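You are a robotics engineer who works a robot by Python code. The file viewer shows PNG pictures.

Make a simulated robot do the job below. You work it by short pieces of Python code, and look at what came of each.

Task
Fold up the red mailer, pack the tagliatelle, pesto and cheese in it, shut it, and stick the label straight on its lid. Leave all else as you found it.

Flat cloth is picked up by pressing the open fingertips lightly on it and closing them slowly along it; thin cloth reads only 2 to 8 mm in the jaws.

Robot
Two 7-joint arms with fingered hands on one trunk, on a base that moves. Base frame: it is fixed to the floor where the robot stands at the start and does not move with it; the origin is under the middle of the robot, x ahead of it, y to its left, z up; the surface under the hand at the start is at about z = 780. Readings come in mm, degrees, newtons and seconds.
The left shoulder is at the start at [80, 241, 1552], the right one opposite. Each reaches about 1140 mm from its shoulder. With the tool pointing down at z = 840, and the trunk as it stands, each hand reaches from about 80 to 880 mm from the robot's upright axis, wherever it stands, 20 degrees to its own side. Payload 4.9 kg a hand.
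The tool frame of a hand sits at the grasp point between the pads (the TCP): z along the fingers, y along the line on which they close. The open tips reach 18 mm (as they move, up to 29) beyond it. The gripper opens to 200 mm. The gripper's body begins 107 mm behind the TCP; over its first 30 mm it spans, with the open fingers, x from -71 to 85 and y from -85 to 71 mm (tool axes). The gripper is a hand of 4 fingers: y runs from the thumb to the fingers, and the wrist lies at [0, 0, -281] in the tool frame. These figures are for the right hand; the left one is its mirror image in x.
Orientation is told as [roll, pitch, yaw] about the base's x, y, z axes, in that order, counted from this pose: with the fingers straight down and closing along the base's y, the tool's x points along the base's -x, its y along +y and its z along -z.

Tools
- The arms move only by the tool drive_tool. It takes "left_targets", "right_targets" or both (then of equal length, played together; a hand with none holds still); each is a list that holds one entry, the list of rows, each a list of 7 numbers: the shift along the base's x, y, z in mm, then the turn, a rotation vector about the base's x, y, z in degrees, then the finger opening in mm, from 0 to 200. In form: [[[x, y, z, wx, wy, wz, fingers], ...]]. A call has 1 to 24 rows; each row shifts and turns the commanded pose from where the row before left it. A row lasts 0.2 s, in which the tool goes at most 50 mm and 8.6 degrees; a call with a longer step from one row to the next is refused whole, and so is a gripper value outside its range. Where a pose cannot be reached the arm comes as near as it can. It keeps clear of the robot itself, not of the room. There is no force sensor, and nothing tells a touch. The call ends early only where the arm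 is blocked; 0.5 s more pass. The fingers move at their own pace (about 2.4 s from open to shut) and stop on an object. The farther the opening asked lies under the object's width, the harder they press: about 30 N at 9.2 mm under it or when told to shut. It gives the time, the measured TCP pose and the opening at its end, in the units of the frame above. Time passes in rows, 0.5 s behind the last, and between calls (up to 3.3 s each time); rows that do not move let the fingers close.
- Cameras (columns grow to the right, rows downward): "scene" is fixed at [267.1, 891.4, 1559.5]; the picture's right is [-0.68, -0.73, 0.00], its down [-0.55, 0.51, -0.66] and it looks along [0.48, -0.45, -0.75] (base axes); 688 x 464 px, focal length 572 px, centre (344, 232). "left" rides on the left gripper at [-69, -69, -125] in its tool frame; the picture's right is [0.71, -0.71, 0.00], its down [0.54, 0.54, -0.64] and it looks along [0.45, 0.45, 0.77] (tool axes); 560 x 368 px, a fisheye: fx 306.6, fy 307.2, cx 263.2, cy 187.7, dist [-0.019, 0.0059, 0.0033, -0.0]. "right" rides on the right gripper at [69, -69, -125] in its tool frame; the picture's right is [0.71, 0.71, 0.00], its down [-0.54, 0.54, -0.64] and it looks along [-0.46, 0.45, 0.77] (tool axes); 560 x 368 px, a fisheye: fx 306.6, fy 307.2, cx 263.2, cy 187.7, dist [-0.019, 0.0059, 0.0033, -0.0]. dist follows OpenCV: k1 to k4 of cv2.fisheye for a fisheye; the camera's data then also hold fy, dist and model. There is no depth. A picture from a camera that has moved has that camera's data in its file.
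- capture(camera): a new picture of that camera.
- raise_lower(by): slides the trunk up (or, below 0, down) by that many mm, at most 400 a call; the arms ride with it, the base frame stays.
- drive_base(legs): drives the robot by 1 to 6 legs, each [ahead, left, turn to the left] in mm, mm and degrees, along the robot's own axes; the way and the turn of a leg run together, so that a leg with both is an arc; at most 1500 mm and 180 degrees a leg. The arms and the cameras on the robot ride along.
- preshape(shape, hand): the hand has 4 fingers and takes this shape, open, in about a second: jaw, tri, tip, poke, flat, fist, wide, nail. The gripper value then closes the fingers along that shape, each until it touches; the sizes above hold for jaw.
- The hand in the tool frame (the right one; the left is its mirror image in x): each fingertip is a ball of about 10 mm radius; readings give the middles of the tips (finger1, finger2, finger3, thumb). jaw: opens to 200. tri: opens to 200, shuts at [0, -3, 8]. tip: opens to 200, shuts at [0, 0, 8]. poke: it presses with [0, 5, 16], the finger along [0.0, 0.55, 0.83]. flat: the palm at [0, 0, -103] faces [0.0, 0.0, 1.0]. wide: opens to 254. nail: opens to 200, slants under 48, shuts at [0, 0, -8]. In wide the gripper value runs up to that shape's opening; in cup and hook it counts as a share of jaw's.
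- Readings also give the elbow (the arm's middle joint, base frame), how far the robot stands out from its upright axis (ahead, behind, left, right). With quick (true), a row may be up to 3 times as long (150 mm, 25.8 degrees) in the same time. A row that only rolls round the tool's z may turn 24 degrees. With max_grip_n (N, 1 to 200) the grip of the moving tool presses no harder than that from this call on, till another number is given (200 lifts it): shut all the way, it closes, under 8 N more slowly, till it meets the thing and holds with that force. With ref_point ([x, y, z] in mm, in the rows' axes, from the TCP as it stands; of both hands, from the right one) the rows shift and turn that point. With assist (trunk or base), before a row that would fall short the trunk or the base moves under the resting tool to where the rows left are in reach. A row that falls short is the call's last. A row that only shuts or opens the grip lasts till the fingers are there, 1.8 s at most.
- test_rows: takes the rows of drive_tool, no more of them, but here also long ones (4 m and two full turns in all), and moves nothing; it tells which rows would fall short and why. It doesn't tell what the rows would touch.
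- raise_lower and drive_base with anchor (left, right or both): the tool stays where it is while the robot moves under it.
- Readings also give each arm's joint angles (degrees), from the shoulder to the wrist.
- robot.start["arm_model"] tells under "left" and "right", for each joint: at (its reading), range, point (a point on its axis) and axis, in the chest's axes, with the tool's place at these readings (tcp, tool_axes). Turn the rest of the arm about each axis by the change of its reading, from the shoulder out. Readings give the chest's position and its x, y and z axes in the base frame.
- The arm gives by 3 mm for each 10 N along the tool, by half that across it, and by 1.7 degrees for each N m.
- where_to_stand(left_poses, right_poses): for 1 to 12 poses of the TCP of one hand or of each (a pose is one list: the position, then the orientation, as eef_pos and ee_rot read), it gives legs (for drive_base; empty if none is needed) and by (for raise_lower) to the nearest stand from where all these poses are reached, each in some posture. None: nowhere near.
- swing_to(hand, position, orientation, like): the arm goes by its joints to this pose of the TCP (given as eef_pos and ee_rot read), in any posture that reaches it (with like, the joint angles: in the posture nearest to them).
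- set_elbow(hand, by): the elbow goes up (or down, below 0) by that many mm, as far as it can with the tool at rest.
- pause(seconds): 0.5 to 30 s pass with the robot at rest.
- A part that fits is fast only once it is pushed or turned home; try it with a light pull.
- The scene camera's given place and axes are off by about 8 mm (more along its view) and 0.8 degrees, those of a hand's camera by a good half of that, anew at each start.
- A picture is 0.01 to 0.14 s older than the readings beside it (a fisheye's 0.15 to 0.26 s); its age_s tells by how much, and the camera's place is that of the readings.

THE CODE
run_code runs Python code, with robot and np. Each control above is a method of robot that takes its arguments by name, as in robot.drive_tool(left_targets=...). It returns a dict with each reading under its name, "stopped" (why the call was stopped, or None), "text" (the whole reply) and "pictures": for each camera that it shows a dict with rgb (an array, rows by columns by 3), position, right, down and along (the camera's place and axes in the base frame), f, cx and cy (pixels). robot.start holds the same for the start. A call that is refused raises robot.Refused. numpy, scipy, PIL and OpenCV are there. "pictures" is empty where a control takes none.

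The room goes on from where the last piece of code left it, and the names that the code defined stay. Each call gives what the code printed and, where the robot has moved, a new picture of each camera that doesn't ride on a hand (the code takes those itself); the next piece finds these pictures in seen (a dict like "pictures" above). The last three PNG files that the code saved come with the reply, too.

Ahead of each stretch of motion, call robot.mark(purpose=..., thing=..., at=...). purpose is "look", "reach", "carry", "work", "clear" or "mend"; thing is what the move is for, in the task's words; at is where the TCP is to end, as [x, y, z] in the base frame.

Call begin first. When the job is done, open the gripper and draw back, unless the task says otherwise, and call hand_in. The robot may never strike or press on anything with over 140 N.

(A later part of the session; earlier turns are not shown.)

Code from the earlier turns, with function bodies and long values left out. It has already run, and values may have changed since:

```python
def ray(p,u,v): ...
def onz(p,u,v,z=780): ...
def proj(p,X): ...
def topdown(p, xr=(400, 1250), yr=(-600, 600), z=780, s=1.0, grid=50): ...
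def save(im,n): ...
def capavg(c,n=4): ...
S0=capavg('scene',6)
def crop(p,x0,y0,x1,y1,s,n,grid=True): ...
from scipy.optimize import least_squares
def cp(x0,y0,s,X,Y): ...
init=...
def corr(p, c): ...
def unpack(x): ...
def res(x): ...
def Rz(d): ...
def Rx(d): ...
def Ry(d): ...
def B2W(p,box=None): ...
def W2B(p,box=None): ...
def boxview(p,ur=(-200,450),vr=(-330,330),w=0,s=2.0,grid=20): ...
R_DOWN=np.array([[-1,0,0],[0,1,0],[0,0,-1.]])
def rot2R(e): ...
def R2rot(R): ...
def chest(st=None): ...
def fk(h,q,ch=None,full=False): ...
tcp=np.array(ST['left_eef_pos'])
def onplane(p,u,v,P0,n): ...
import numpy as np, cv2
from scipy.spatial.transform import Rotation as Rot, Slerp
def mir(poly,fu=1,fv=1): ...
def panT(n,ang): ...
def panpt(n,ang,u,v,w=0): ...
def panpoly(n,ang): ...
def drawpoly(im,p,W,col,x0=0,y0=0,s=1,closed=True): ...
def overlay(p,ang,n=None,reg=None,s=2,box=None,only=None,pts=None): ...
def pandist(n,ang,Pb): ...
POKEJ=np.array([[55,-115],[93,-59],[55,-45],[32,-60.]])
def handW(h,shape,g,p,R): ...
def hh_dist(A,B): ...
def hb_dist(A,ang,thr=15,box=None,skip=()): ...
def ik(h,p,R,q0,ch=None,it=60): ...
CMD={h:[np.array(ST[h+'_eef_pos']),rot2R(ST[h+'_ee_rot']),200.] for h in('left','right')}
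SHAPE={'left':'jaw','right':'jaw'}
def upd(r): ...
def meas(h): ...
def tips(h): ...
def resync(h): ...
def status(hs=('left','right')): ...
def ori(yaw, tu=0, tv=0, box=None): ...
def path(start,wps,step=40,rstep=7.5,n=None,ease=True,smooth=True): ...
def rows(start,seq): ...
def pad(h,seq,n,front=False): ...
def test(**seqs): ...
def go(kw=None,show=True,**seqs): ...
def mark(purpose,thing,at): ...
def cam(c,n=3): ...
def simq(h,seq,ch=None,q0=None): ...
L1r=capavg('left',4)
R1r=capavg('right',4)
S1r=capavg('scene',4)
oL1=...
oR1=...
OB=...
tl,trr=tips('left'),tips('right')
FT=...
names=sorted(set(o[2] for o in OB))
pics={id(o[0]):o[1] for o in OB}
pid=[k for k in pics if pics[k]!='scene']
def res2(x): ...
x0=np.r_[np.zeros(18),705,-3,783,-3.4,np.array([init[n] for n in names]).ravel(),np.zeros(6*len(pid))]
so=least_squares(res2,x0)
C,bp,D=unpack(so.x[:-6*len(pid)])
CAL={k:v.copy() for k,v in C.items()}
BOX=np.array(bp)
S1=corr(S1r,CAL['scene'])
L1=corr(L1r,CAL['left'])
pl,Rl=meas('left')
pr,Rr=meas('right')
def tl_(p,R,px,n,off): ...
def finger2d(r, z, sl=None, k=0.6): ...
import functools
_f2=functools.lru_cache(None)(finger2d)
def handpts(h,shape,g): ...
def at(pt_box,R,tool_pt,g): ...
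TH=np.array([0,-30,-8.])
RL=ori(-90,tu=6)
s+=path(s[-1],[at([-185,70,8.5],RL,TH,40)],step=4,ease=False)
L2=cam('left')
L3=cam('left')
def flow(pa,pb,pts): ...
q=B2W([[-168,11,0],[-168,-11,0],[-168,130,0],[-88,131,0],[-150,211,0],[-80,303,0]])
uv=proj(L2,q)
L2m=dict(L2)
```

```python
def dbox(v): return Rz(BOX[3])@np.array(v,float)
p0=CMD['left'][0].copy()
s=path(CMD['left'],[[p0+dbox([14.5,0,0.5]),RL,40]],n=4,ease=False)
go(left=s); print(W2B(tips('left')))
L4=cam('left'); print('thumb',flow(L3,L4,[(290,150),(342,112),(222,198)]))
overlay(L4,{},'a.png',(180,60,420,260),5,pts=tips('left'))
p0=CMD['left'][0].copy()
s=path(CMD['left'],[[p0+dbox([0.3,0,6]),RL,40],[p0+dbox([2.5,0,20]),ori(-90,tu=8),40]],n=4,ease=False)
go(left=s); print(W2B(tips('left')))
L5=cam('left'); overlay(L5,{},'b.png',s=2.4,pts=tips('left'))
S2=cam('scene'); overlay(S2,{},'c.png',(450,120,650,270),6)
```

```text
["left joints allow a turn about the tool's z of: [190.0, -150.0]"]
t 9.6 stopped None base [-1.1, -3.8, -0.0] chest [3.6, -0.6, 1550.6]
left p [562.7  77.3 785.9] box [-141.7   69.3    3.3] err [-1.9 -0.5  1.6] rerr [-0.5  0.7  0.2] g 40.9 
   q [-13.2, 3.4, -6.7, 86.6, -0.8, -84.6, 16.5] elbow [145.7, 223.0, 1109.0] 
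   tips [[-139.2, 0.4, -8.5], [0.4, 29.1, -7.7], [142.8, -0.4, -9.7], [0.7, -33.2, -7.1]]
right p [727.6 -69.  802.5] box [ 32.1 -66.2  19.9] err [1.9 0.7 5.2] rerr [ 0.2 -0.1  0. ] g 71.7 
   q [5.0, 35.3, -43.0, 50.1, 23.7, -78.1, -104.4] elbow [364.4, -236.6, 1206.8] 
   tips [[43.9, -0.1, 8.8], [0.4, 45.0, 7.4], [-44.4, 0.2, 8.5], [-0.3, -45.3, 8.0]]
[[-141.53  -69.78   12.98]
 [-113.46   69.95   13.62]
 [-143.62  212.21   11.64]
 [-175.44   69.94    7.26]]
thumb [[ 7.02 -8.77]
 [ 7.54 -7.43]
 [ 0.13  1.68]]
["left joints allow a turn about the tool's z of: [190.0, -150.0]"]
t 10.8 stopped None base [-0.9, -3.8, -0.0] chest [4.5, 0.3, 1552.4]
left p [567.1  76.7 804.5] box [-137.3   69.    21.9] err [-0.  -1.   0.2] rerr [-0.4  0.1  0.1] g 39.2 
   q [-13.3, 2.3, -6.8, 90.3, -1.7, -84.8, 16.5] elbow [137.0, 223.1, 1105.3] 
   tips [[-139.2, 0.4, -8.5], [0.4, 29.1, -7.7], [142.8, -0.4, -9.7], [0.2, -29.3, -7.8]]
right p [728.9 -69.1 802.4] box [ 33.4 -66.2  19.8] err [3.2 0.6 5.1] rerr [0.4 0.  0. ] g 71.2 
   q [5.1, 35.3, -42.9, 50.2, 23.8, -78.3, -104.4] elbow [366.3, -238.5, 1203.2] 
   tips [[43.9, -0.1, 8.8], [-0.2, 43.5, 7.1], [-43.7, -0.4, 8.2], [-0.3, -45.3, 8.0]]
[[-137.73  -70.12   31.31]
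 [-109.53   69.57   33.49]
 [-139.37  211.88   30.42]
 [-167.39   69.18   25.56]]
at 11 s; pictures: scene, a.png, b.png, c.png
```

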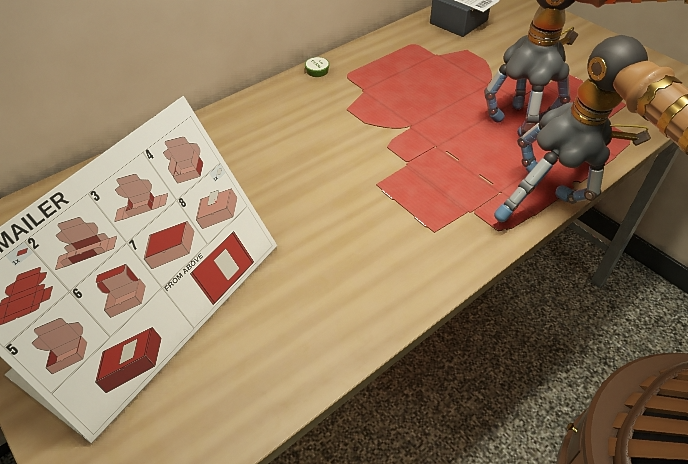

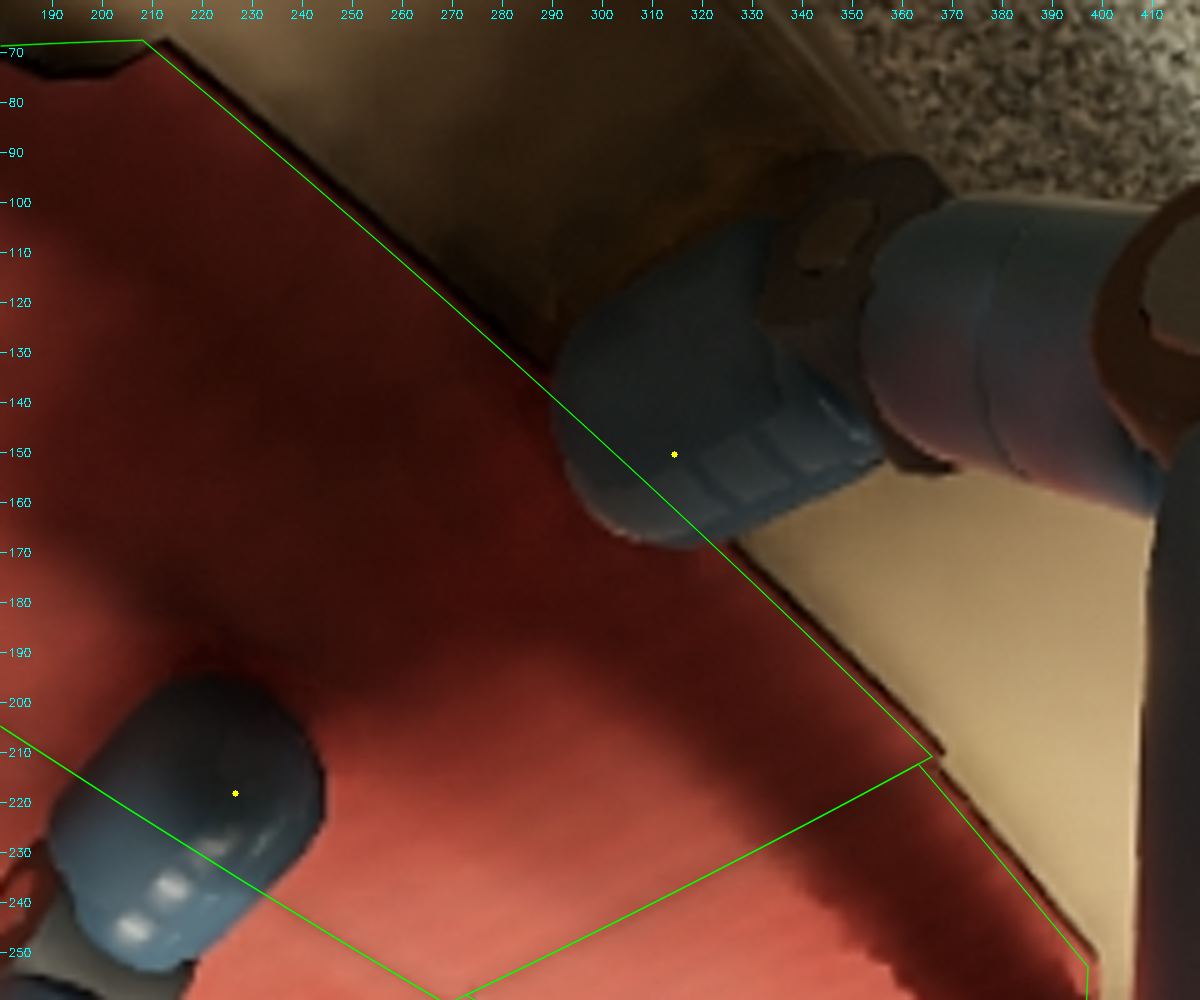

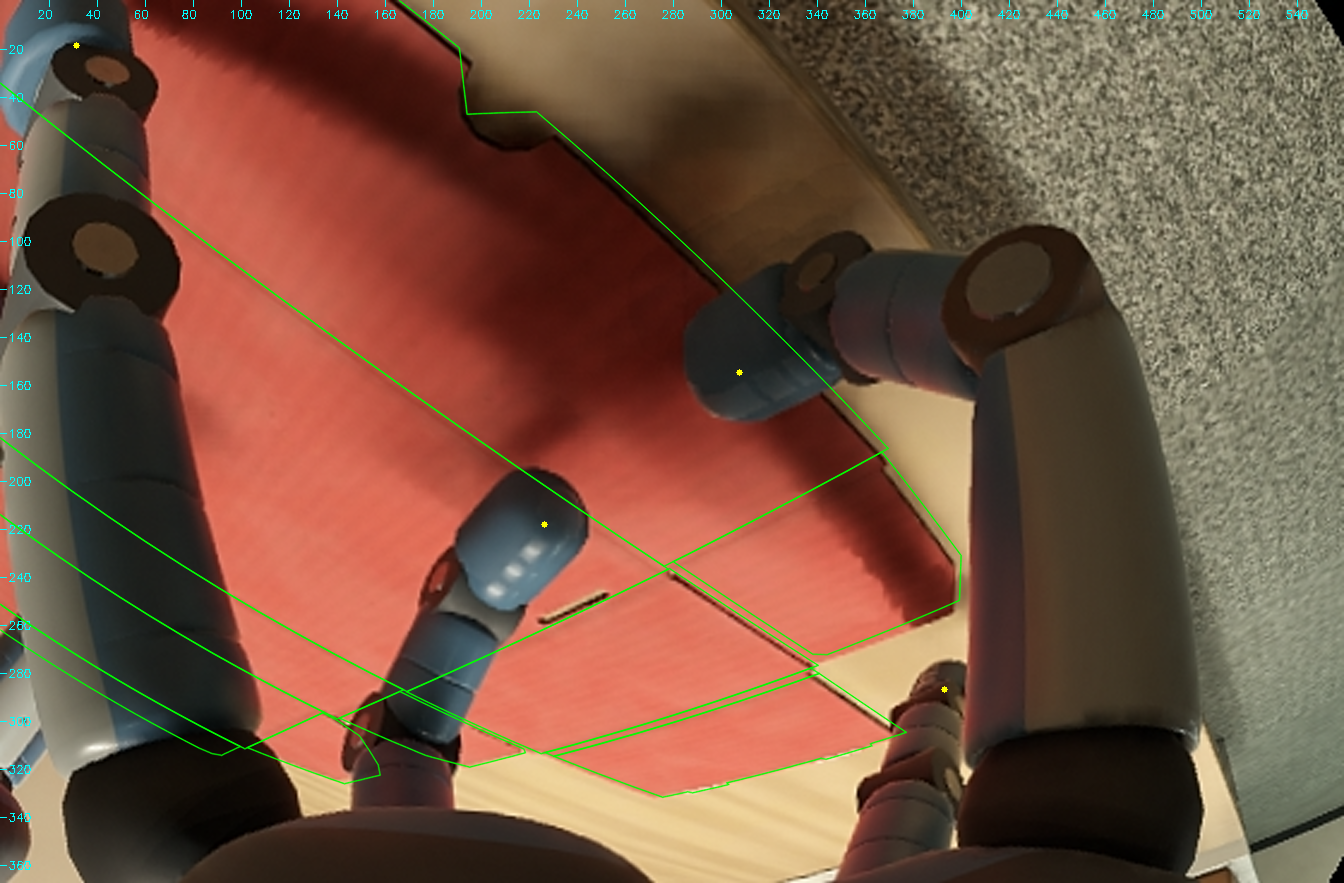

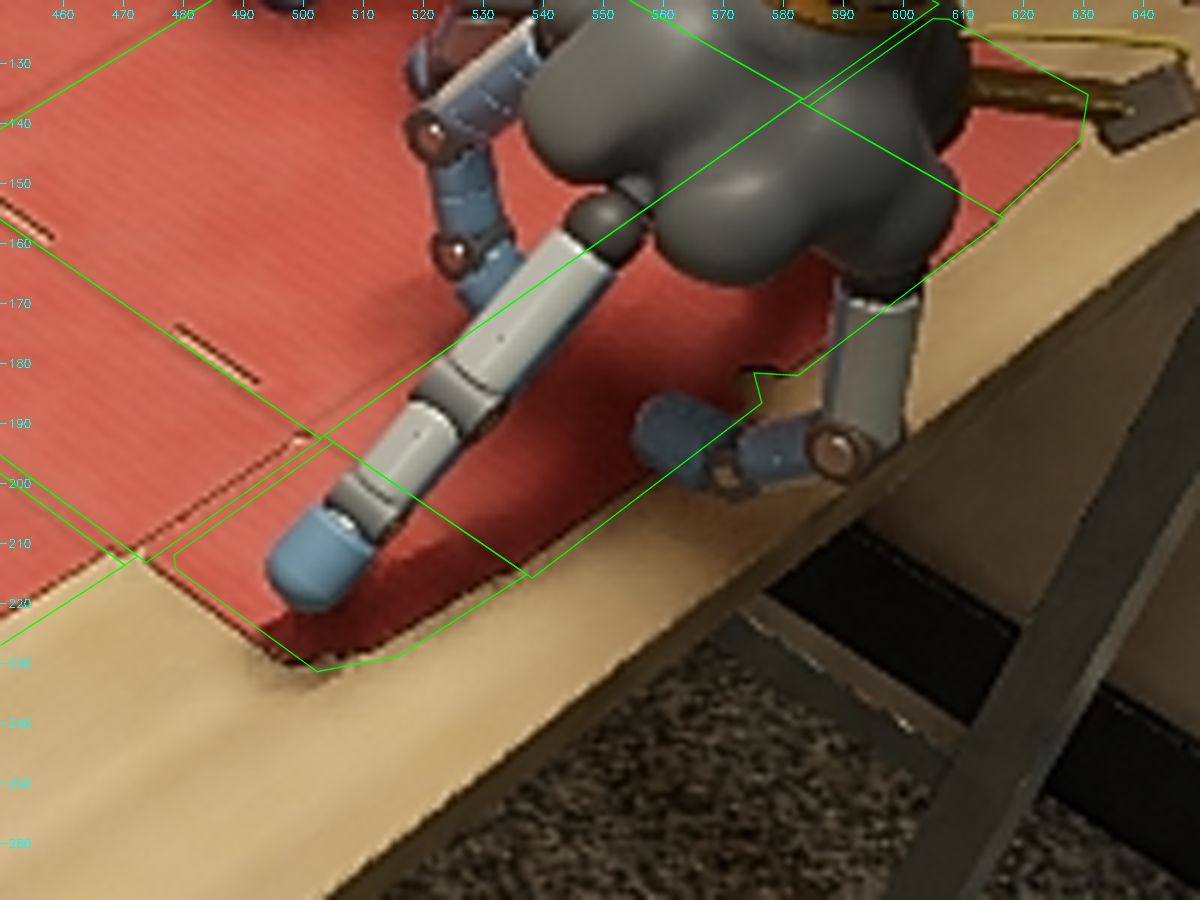

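```python
crop(L5,150,10,420,345,4,'a.png'); crop(S2,330,30,650,245,4,'b.png')
```

```text
at 11 s; pictures: a.png, b.png
```

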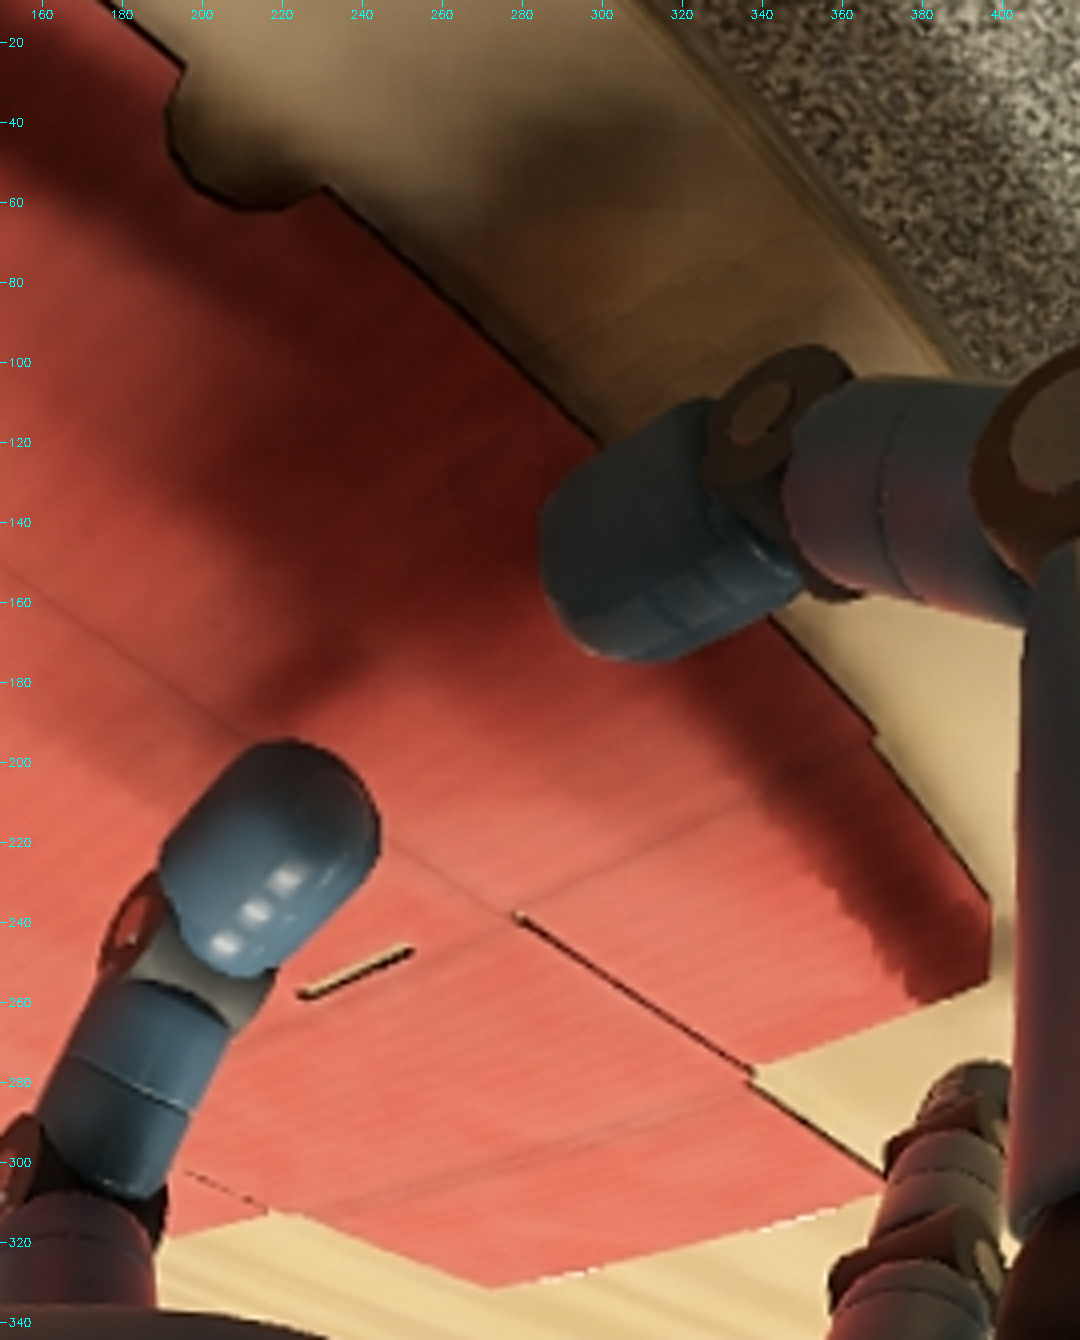

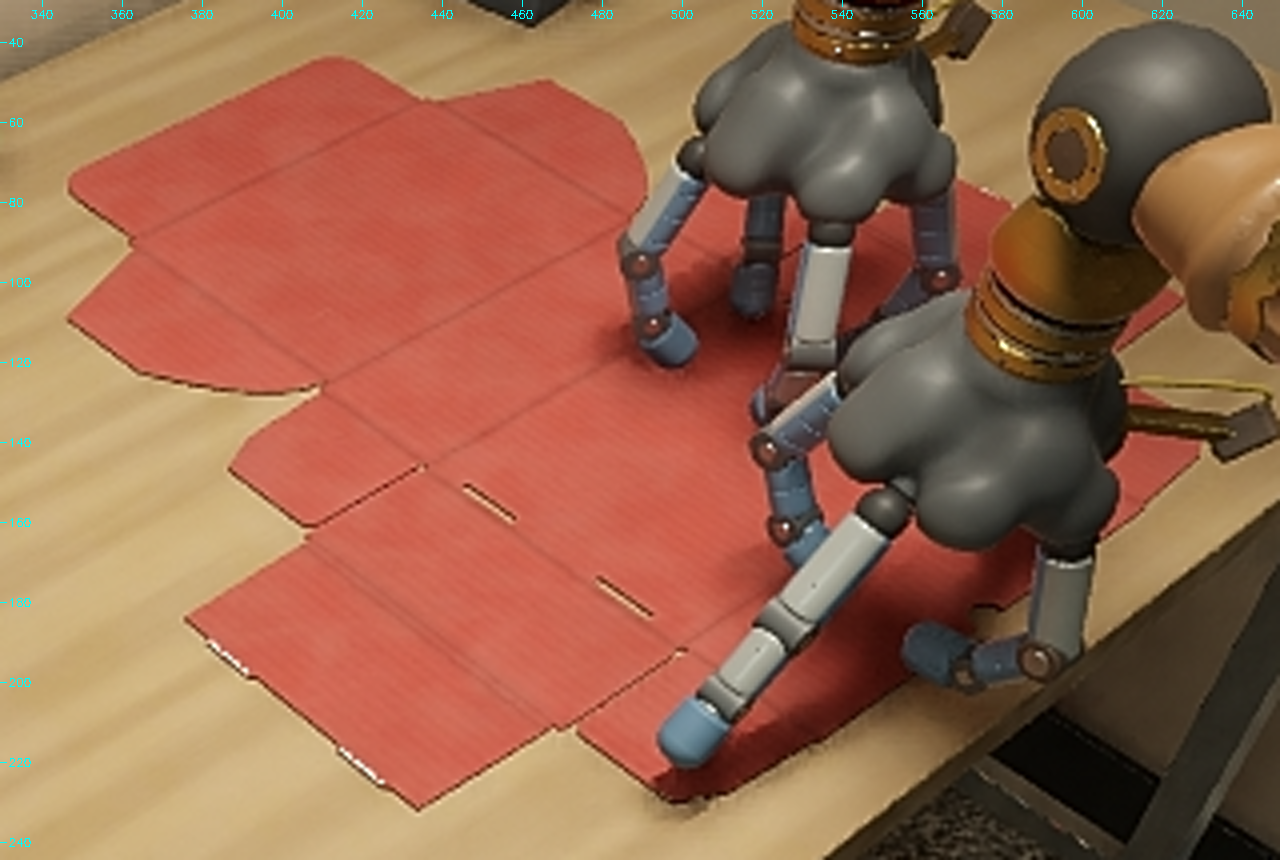

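```python
def fitbox(obs,ang0,free,pose=True,box0=None,camslack=True,verbose=True,prior=None):
    # obs: (pic,panel,(u,v),(px,py)); line obs: (pic,panel,((u,v),(u,v)),(px,py))
    b0=np.array(BOX if box0 is None else box0,float); hp=[]
    for o in obs:
        if o[0].get('model')=='fisheye' and all(o[0] is not k for k in hp): hp.append(o[0])
    def un(x):
        b=b0.copy(); b[[0,1,3]]+=x[:3]; a=dict(ang0); a.update({n:x[3+i] for i,n in enumerate(free)}); return b,a,x[3+len(free):].reshape(-1,6)
    def f(x):
        b,a,E=un(x); r=[]; cm={id(p):corr(p,E[i]) for i,p in enumerate(hp)}
        for p,n,uv,px in obs:
            q=cm.get(id(p),p); sg=1.0 if id(p) in cm else .6
            if np.ndim(uv)==2:
                A_,B_=[B2W(panpt(n,a,*k),b) for k in uv]; nn=np.cross(A_-q['position'],B_-q['position']); nn/=np.linalg.norm(nn); r.append(ray(q,*px)@nn*q['f']/sg)
            else: r+=list((proj(q,B2W(panpt(n,a,*uv),b))-px)/sg)
        r+=list((E/[.8,.8,.8,.15,.15,.15]).ravel()); r+=list(x[:3]/([60,60,30] if pose else [.5,.5,.15]))
        r+=[(x[3+i]-ang0.get(n,0))/(prior or {}).get(n,60) for i,n in enumerate(free)]
        return np.array(r)
    so=least_squares(f,np.r_[0,0,0,[ang0.get(n,0) for n in free],np.zeros(6*len(hp))]); b,a,E=un(so.x)
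    sd=np.sqrt(np.diag(np.linalg.inv(so.jac.T@so.jac)))
    if verbose: print('box',b,{n:(round(a[n],1),round(sd[3+i],1)) for i,n in enumerate(free)},'sd',sd[:3],'rms',np.sqrt(np.mean(so.fun**2)).round(2),'max',np.abs(so.fun).max().round(1))
    return b,a
def ob(p,x0,y0,s,L): return [(p,n,uv,np.array(cp(x0,y0,s,X,Y))) for n,uv,X,Y in L]
o=ob(L5,150,10,4,[('floor',(-88,130.7),515,914),('floor',(-45.4,126.5),356,973),('F',(-168,11.4),323,188),('F',(-168,-11.4),182,67),('F',(-168,130.3),874,735),('eFL',(-162.9,187.4),989,897),('eFL',(-150.5,211.7),991,983),('iL',(80,303.6),490,1288),('oL',(-86.9,216.8),753,1072)])
o+=ob(S2,330,30,4,[('floor',(-88,130.7),685,651),('floor',(88,130.7),425,467),('iL',(80,303.6),186,620),('iL',(-80,303.6),418,807),('dL',(304.2,195.6),68,320),('dR',(304.2,-195.6),550,80),('lid',(170.7,122.9),322,384),('floor',(45.4,126.5),489,502),('floor',(-45.4,126.5),624,596)])
BOX,a=fitbox(o,{},['F'])
print(W2B(tips('left')))
print('table edge in box frame',W2B(onz(S2,[264,500,660],[463,275,146],780.6)))
```

```text
box [702.62   0.48 782.63  -4.76] {'F': (np.float64(0.1), np.float64(0.5))} sd [0.48 0.47 0.1 ] rms 0.71 max 1.9
[[-139.09  -74.41   31.31]
 [-113.63   65.8    33.49]
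 [-146.24  207.5    30.42]
 [-171.46   64.28   25.56]]
table edge in box frame [[-228.55  771.48   -2.03]
 [-219.02  284.12   -2.03]
 [-206.27 -234.27   -2.03]]
at 11 s; pictures: none, as the robot has not moved
```

```python
ZT=780.6
for px in [cp(150,10,4,640,10),cp(150,10,4,800,195),cp(150,10,4,955,375),cp(150,10,4,610,10),cp(150,10,4,925,375)]: print(W2B(onz(L5,*px,ZT)),onz(L5,*px,ZT))
im=boxview(S2,(-260,-120),(-400,800),w=-2,s=1.2); save(im,'a.png')
save(boxview(L5,(-260,-120),(-100,400),w=-2,s=2.5),'b.png')
crop(S2,400,0,688,90,5,'c.png')
```

```text
[-210.74   19.99   -2.03] [494.27  37.88 780.6 ]
[-210.61   49.05   -2.03] [496.8   66.83 780.6 ]
[-212.44   81.62   -2.03] [497.68  99.44 780.6 ]
[-208.22   17.88   -2.03] [496.59  35.57 780.6 ]
[-209.15   79.19   -2.03] [500.76  96.75 780.6 ]
at 11 s; pictures: a.png, b.png, c.png
```

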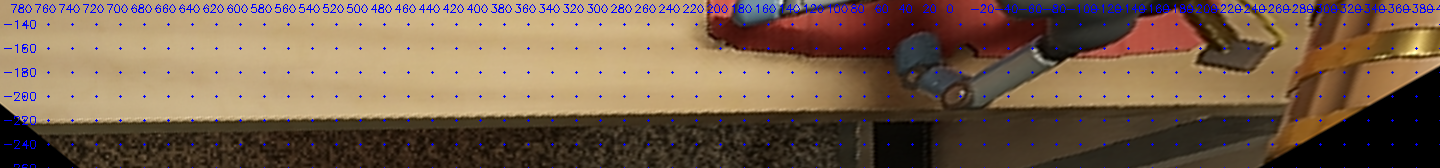

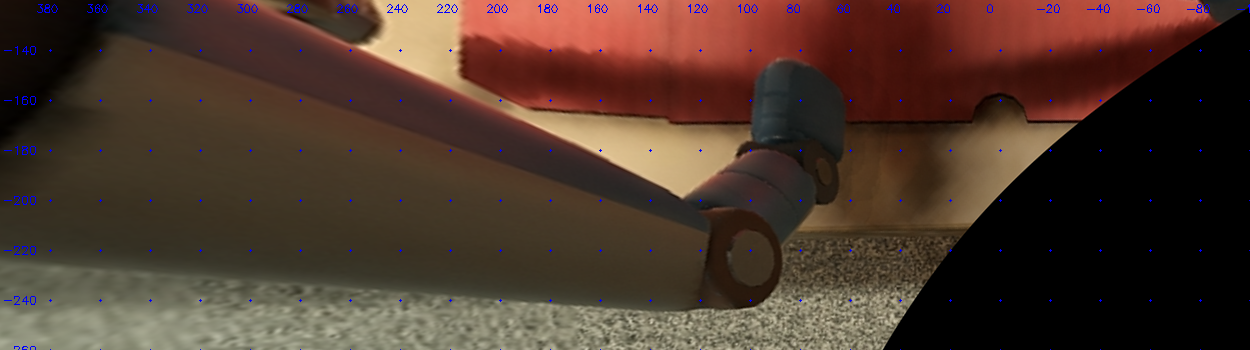

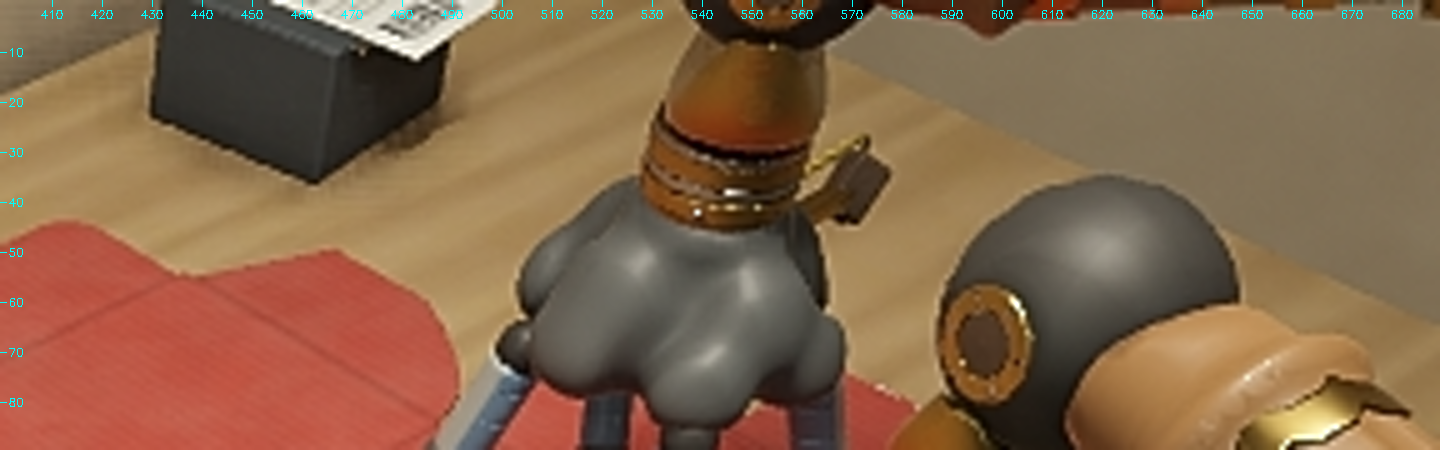

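```python
TAB=np.array([492.5,18.,ZT,-3.96])   # a point of the table's front edge, and its yaw
def ori2(az,tilt,roll=0,box=None):
    b=BOX if box is None else box
    return Rz(b[3]+az)@Ry(-tilt)@Rz(-90+roll)@R_DOWN
PK=np.array([0,-0.5,7.7])
NB=BOX.copy(); NB[3]=TAB[3]; NB[:2]=(TAB[:3]+Rz(TAB[3])@np.array([50,0,0]))[:2]
hb=W2B(CMD['right'][0]); pR2=B2W(hb,NB); RR2=Rz(NB[3]-BOX[3])@CMD['right'][1]
print(NB,hb,pR2)
sR=path(CMD['right'],[[pR2,RR2,70]],step=18)
RLs=ori2(-30,45,box=NB); pLs=B2W([-205,105,45],NB)-RLs@PK
sL=path(CMD['left'],[[CMD['left'][0]+[-25,10,40],ori2(-8,14),40],[CMD['left'][0]+[-130,45,75],ori2(-22,34),40],[pLs+[0,0,35],RLs,40]],step=32)
n=len(sR)+3; sR=pad('right',sR,n,front=True); sL=pad('left',sL,n)
print(n); test(left=sL,right=sR)
print(simq('left',sL)[-1],simq('right',sR)[-1])
print([hh_dist(handW('left','nail',a[2],a[0],a[1]),handW('right','jaw',b[2],b[0],b[1]))[0] for a,b in zip(sL,sR)])
print([round((handW('left','nail',a[2],a[0],a[1])[:,2]-10).min()-783) for a in sL])
```

```text
[542.38  14.55 782.63  -3.96] [ 28.87 -67.99  14.62] [566.48 -55.27 797.25]
14
every row is in reach
left fingertips at the last pose, as now bent (base frame): [[258.0, 23.0, 874.0], [354.0, 128.0, 894.0], [416.0, 258.0, 874.0], [320.0, 150.0, 853.0]]
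right fingertips at the last pose, as now bent (base frame): [[533.0, -85.0, 791.0], [535.0, -23.0, 791.0], [598.0, -25.0, 791.0], [595.0, -88.0, 791.0]]
[-22.45 -46.69   5.87 121.17  26.43 -32.92 -30.74   0.01] [  18.65   12.09  -48.34   81.52    9.05  -89.68 -103.38    0.11]
[81.1, 100.9, 126.2, 151.7, 173.5, 192.1, 206.6, 220.8, 234.3, 231.1, 217.3, 203.8, 190.7, 185.6]
[29, 50, 61, 69, 73, 71, 67, 62, 53, 49, 49, 49, 49, 49]
at 11 s; pictures: scene
```

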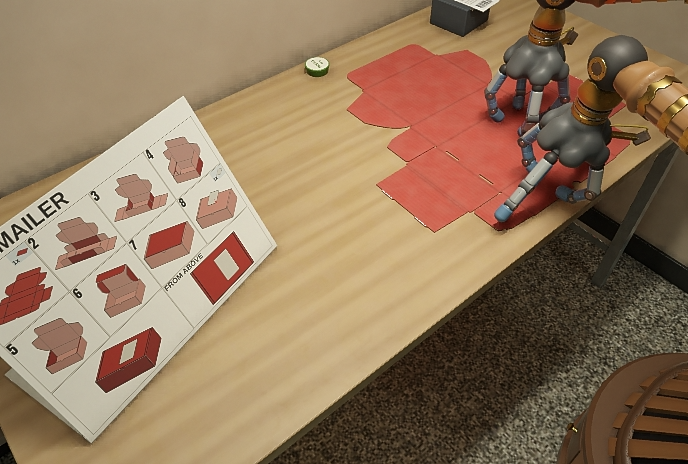

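```python
mark('work','red mailer: slide it over the table edge',pR2)
go(left=sL,right=sR)
upd(robot.preshape(shape='poke',hand='left')); SHAPE['left']='poke'; status(['left'])
BOX=NB.copy()
S3=cam('scene'); L6=cam('left'); R3=cam('right')
overlay(S3,{},'a.png',(380,50,688,340),4.5,pts=tips('left')); overlay(L6,{},'b.png',s=2.4,pts=tips('left')); overlay(R3,{},'c.png',s=2.4)
```

```text
["left joints allow a turn about the tool's z of: [260.0, -70.0]", "right joints allow a turn about the tool's z of: [280.0, -120.0]"]
t 14.3 stopped None base [-1.0, -3.8, -0.0] chest [1.8, 1.0, 1552.4]
left p [340.7 137.5 867.9] box [-372.   106.5   85.3] err [-0.2  1.2 -0.5] rerr [-0.2 -0.1  0.1] g 39.7 
   q [-23.0, -47.1, 6.1, 121.2, 26.8, -32.4, -30.8] elbow [-193.2, 363.2, 1218.3] 
   tips [[-139.2, 0.4, -8.5], [0.3, 30.6, -7.4], [142.8, -0.4, -9.7], [-0.1, -29.7, -7.8]]
right p [568.  -55.  802.7] box [-129.6  -66.5   20.1] err [1.5 0.3 5.4] rerr [-0.1  0.1 -0.1] g 71.7 
   q [18.1, 11.6, -47.4, 82.8, 8.5, -90.8, -103.5] elbow [203.6, -252.2, 1118.5] 
   tips [[43.9, -0.1, 8.8], [-0.9, 43.8, 8.2], [-45.0, -0.5, 8.5], [-0.3, -45.3, 8.0]]
t 15.9 stopped None base [-1.0, -3.8, -0.0] chest [1.7, 1.0, 1552.4]
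left p [340.4 137.6 868. ] box [-372.3  106.6   85.4] err [-0.5  1.3 -0.4] rerr [-0.2 -0.1  0.1] g 0.0 
   q [-23.0, -47.1, 6.1, 121.3, 26.8, -32.3, -30.8] elbow [-193.2, 363.2, 1218.3] 
   tips [[-32.4, -0.3, -35.1], [0.1, 32.0, -34.8], [32.4, 0.2, -37.4], [0.0, 3.5, 7.4]]
at 16 s; pictures: scene, a.png, b.png, c.png
```

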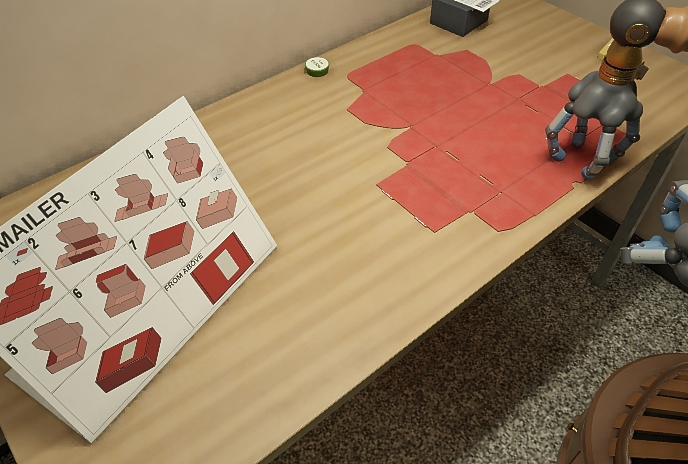

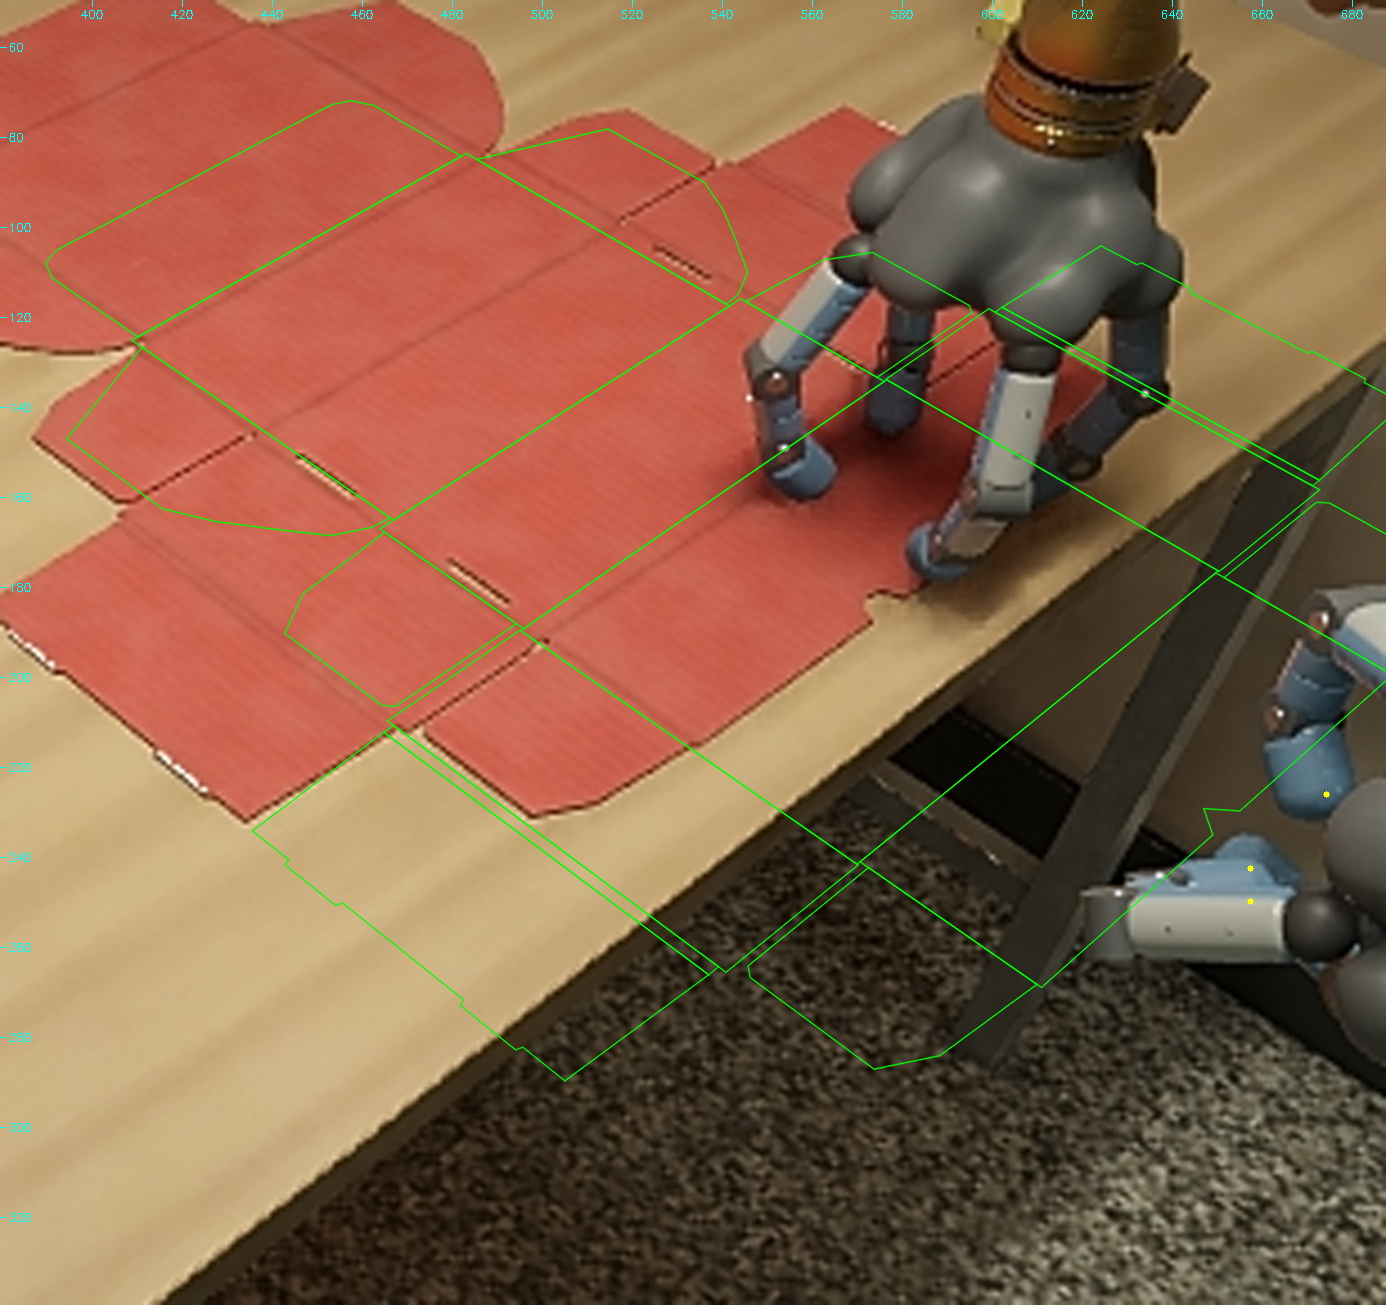

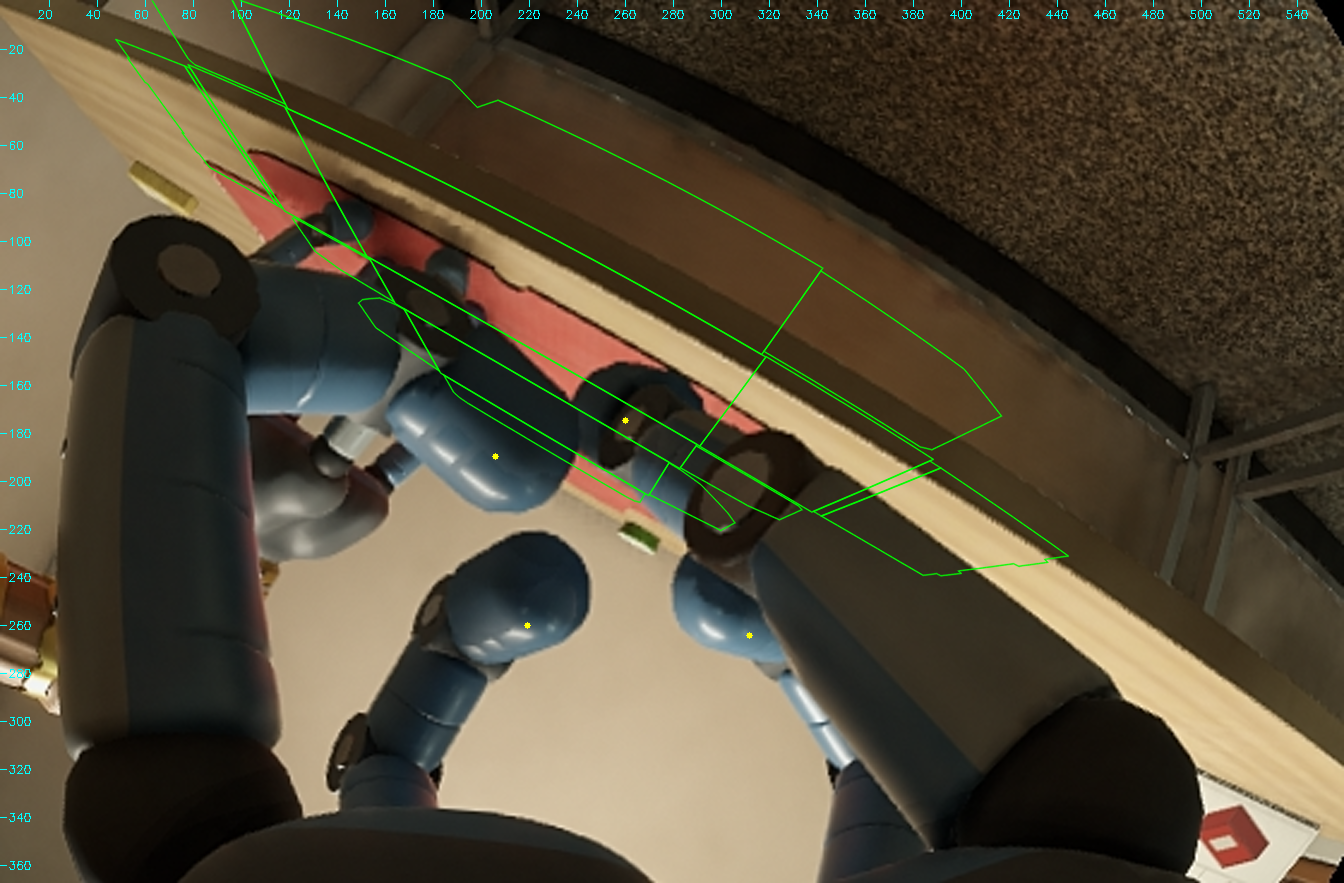

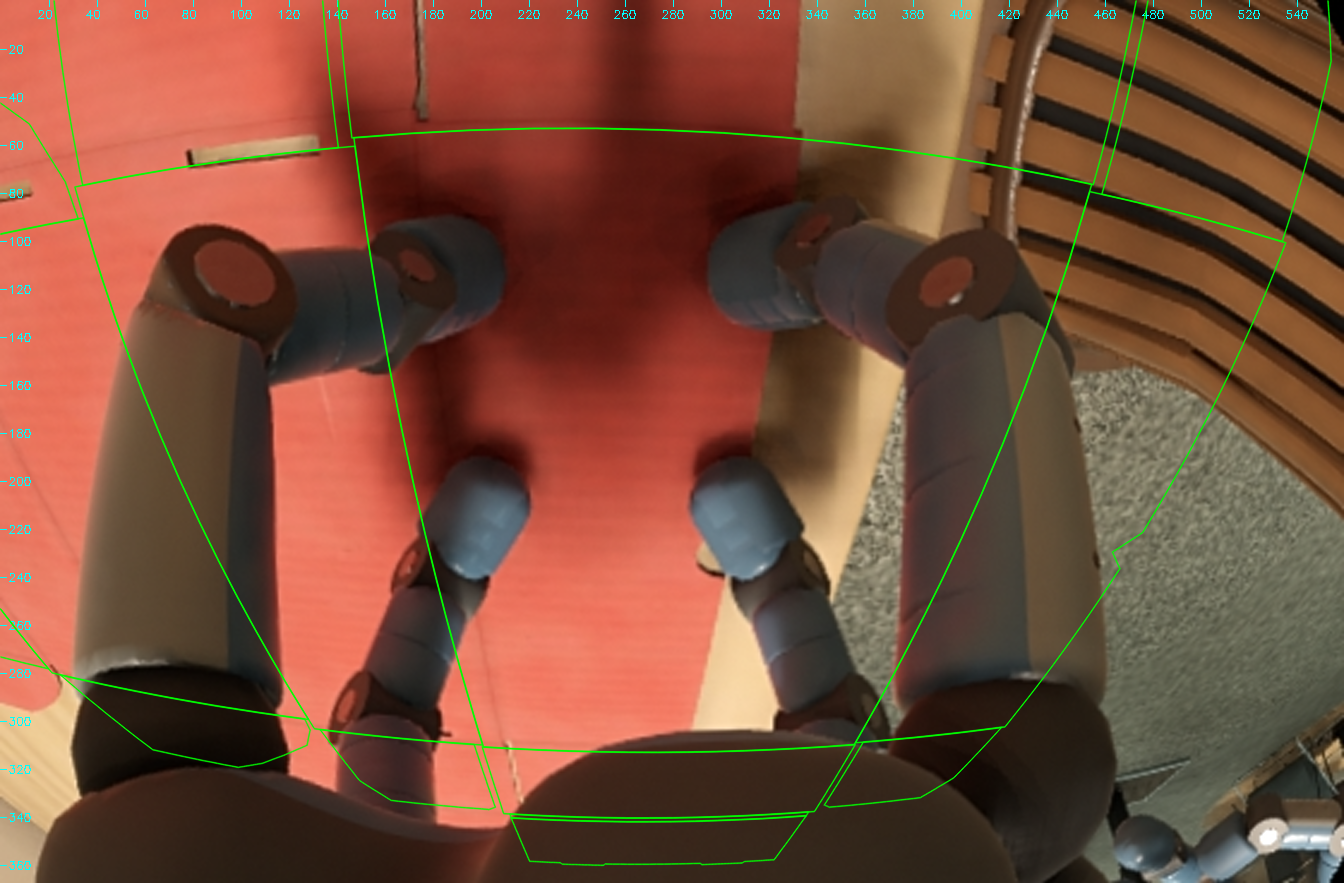

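```python
POKEJ=_f2(32,-36); print(POKEJ,_f2(-3.5,7.4))
_hp=handpts
import inspect
def handpts(h,shape,g):
    mx=1 if h=='right' else -1; dirs=[(mx,0),(0,1),(-mx,0),(0,-1)]; r=round(g/2+10); out=[]
    for i,dv in enumerate(dirs):
        if shape=='jaw': J=_f2(r,8)
        elif shape=='wide': J=_f2(r,-9)
        elif shape in('tip','nail'):
            if i in(0,2): J=_f2(143,-10)
            elif shape=='tip' or g>48: J=_f2(r,8)
            else: J=_f2(r,-8)
        elif shape=='poke': J=_f2(-3.5,7.4) if i==3 else POKEJ
        elif shape=='flat': J=_f2(55,20)
        for k in range(3):
            for t in np.linspace(0,1,(7,5,4)[k])[(1 if k else 0):]:
                a=J[k]+(J[k+1]-J[k])*t; out.append((a[0]*dv[0],a[0]*dv[1],a[1],10.5 if k<2 else 10,i*10+k+(5 if (k==2 and t==1) else 0)))
    for dv in dirs: out.append((49*dv[0],49*dv[1],-130,23,50)); out.append((35*dv[0],35*dv[1],-148,24,50))
    for a in(1,-1):
        for b in(1,-1): out.append((34*a,34*b,-130,27,50))
    out.append((0,0,-140,37,50)); out.append((72*mx,-72,-138,20,51)); out.append((75*mx,-75,-152,17,51)); out.append((48*mx,-48,-158,14,51))
    for z in(-180,-205,-230): out.append((0,0,z,34,52))
    out.append((0,0,-281,52,53))
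    return np.array(out)
handpts=functools.lru_cache(None)(handpts)
PK=np.array([0,3.5,7.4])
BOX=np.array([702.62,0.48,783.2,-4.76])
overlay(S3,{},'a.png',(330,30,650,245),4); overlay(R3,{},'b.png',s=2.4)
```

```text
[[  55.   -115.  ]
 [  90.87  -58.41]
 [  59.68  -31.79]
 [  32.    -36.  ]] [[  55.   -115.  ]
 [  30.27  -52.73]
 [  11.13  -16.47]
 [  -3.5     7.4 ]]
at 16 s; pictures: a.png, b.png
```

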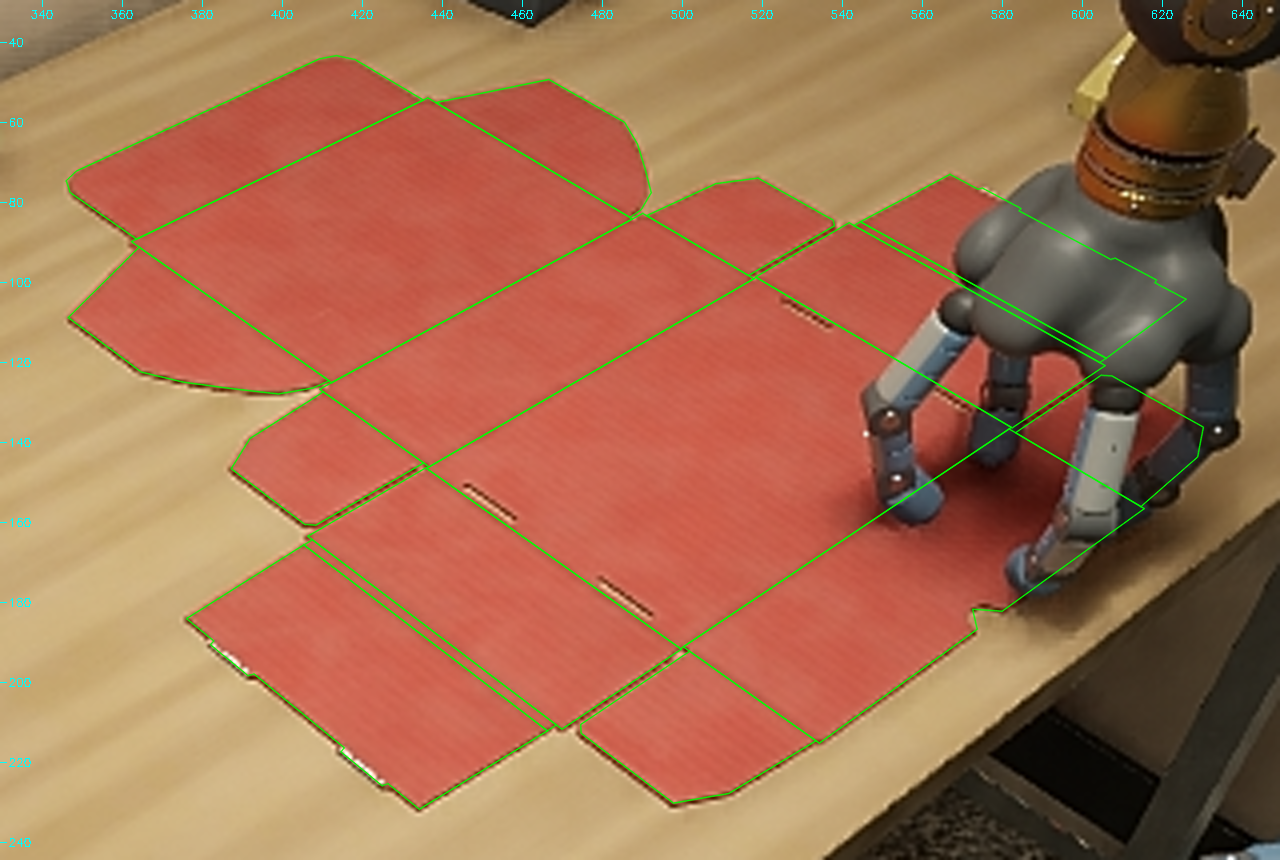

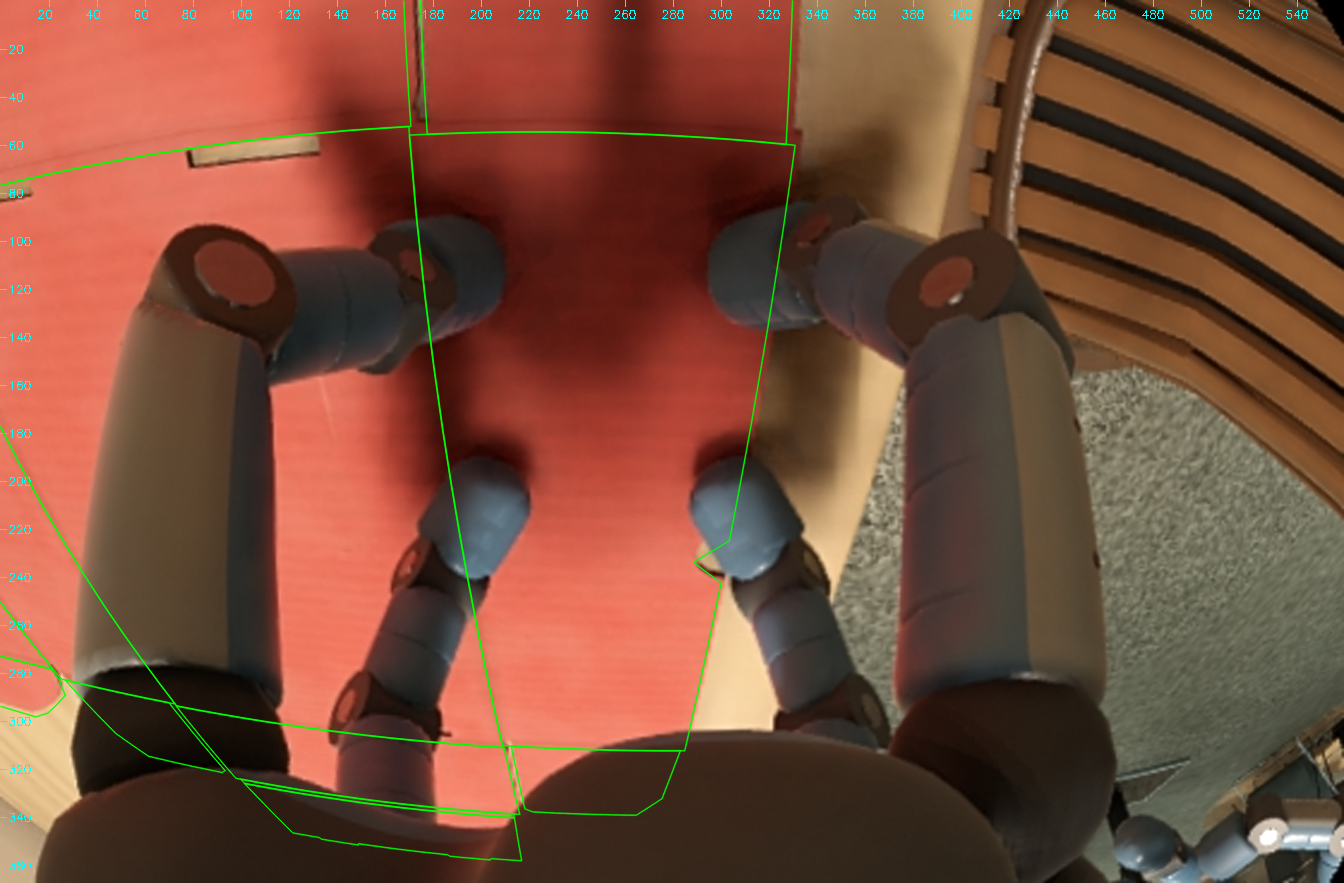

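```python
resync('left')
def lean(R,tu=0,tv=0,box=None):
    b=BOX if box is None else box
    return Rz(b[3])@Rot.from_rotvec(np.radians([tv,-tu,0])).as_matrix()@Rz(-b[3])@R
RLp=lean(ori2(-75,0),tu=18)
sL=path(CMD['left'],[at([-150,200,75],lean(ori2(-45,10),tu=25),PK,0),at([70,258,42],RLp,PK,0),at([98,262,17],RLp,PK,0)],step=45)
sL+=path(sL[-1],[at([98,262,6.3],RLp,PK,0)],step=6,ease=False)
Rh=ori(45)
sR=path(CMD['right'],[[CMD['right'][0]+[3,-3,22],Rh,60],[B2W([-40,-160,60]),Rh,30],[B2W([95,-255,48]),Rh,20],[B2W([112,-262,25]),Rh,20]],step=40)
sR+=path(sR[-1],[[B2W([112,-262,798-BOX[2]]),Rh,20]],step=6,ease=False)
n=max(len(sL),len(sR)); sL=pad('left',sL,n,True); sR=pad('right',sR,n,True); print(n)
test(left=sL,right=sR); print(simq('left',sL)[-1],simq('right',sR)[-1])
print([round((handW('left','poke',0,a[0],a[1])[:,2]-10).min()-783) for a in sL])
```

```text
15
every row is in reach
left fingertips at the last pose, as now bent (base frame): [[780.0, 250.0, 820.0], [815.0, 224.0, 832.0], [840.0, 262.0, 841.0], [823.0, 252.0, 790.0]]
right fingertips at the last pose, as now bent (base frame): [[757.0, -299.0, 792.0], [762.0, -235.0, 792.0], [825.0, -241.0, 792.0], [820.0, -304.0, 792.0]]
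[-15.33  33.37  37.57  47.84 -14.2  -59.31 -94.47   0.1 ] [   9.67   47.74  -35.86   21.59   28.37  -66.28 -126.3     0.08]
[72, 71, 70, 69, 67, 65, 63, 59, 54, 47, 38, 21, 7, 2, -4]
at 16 s; pictures: scene
```

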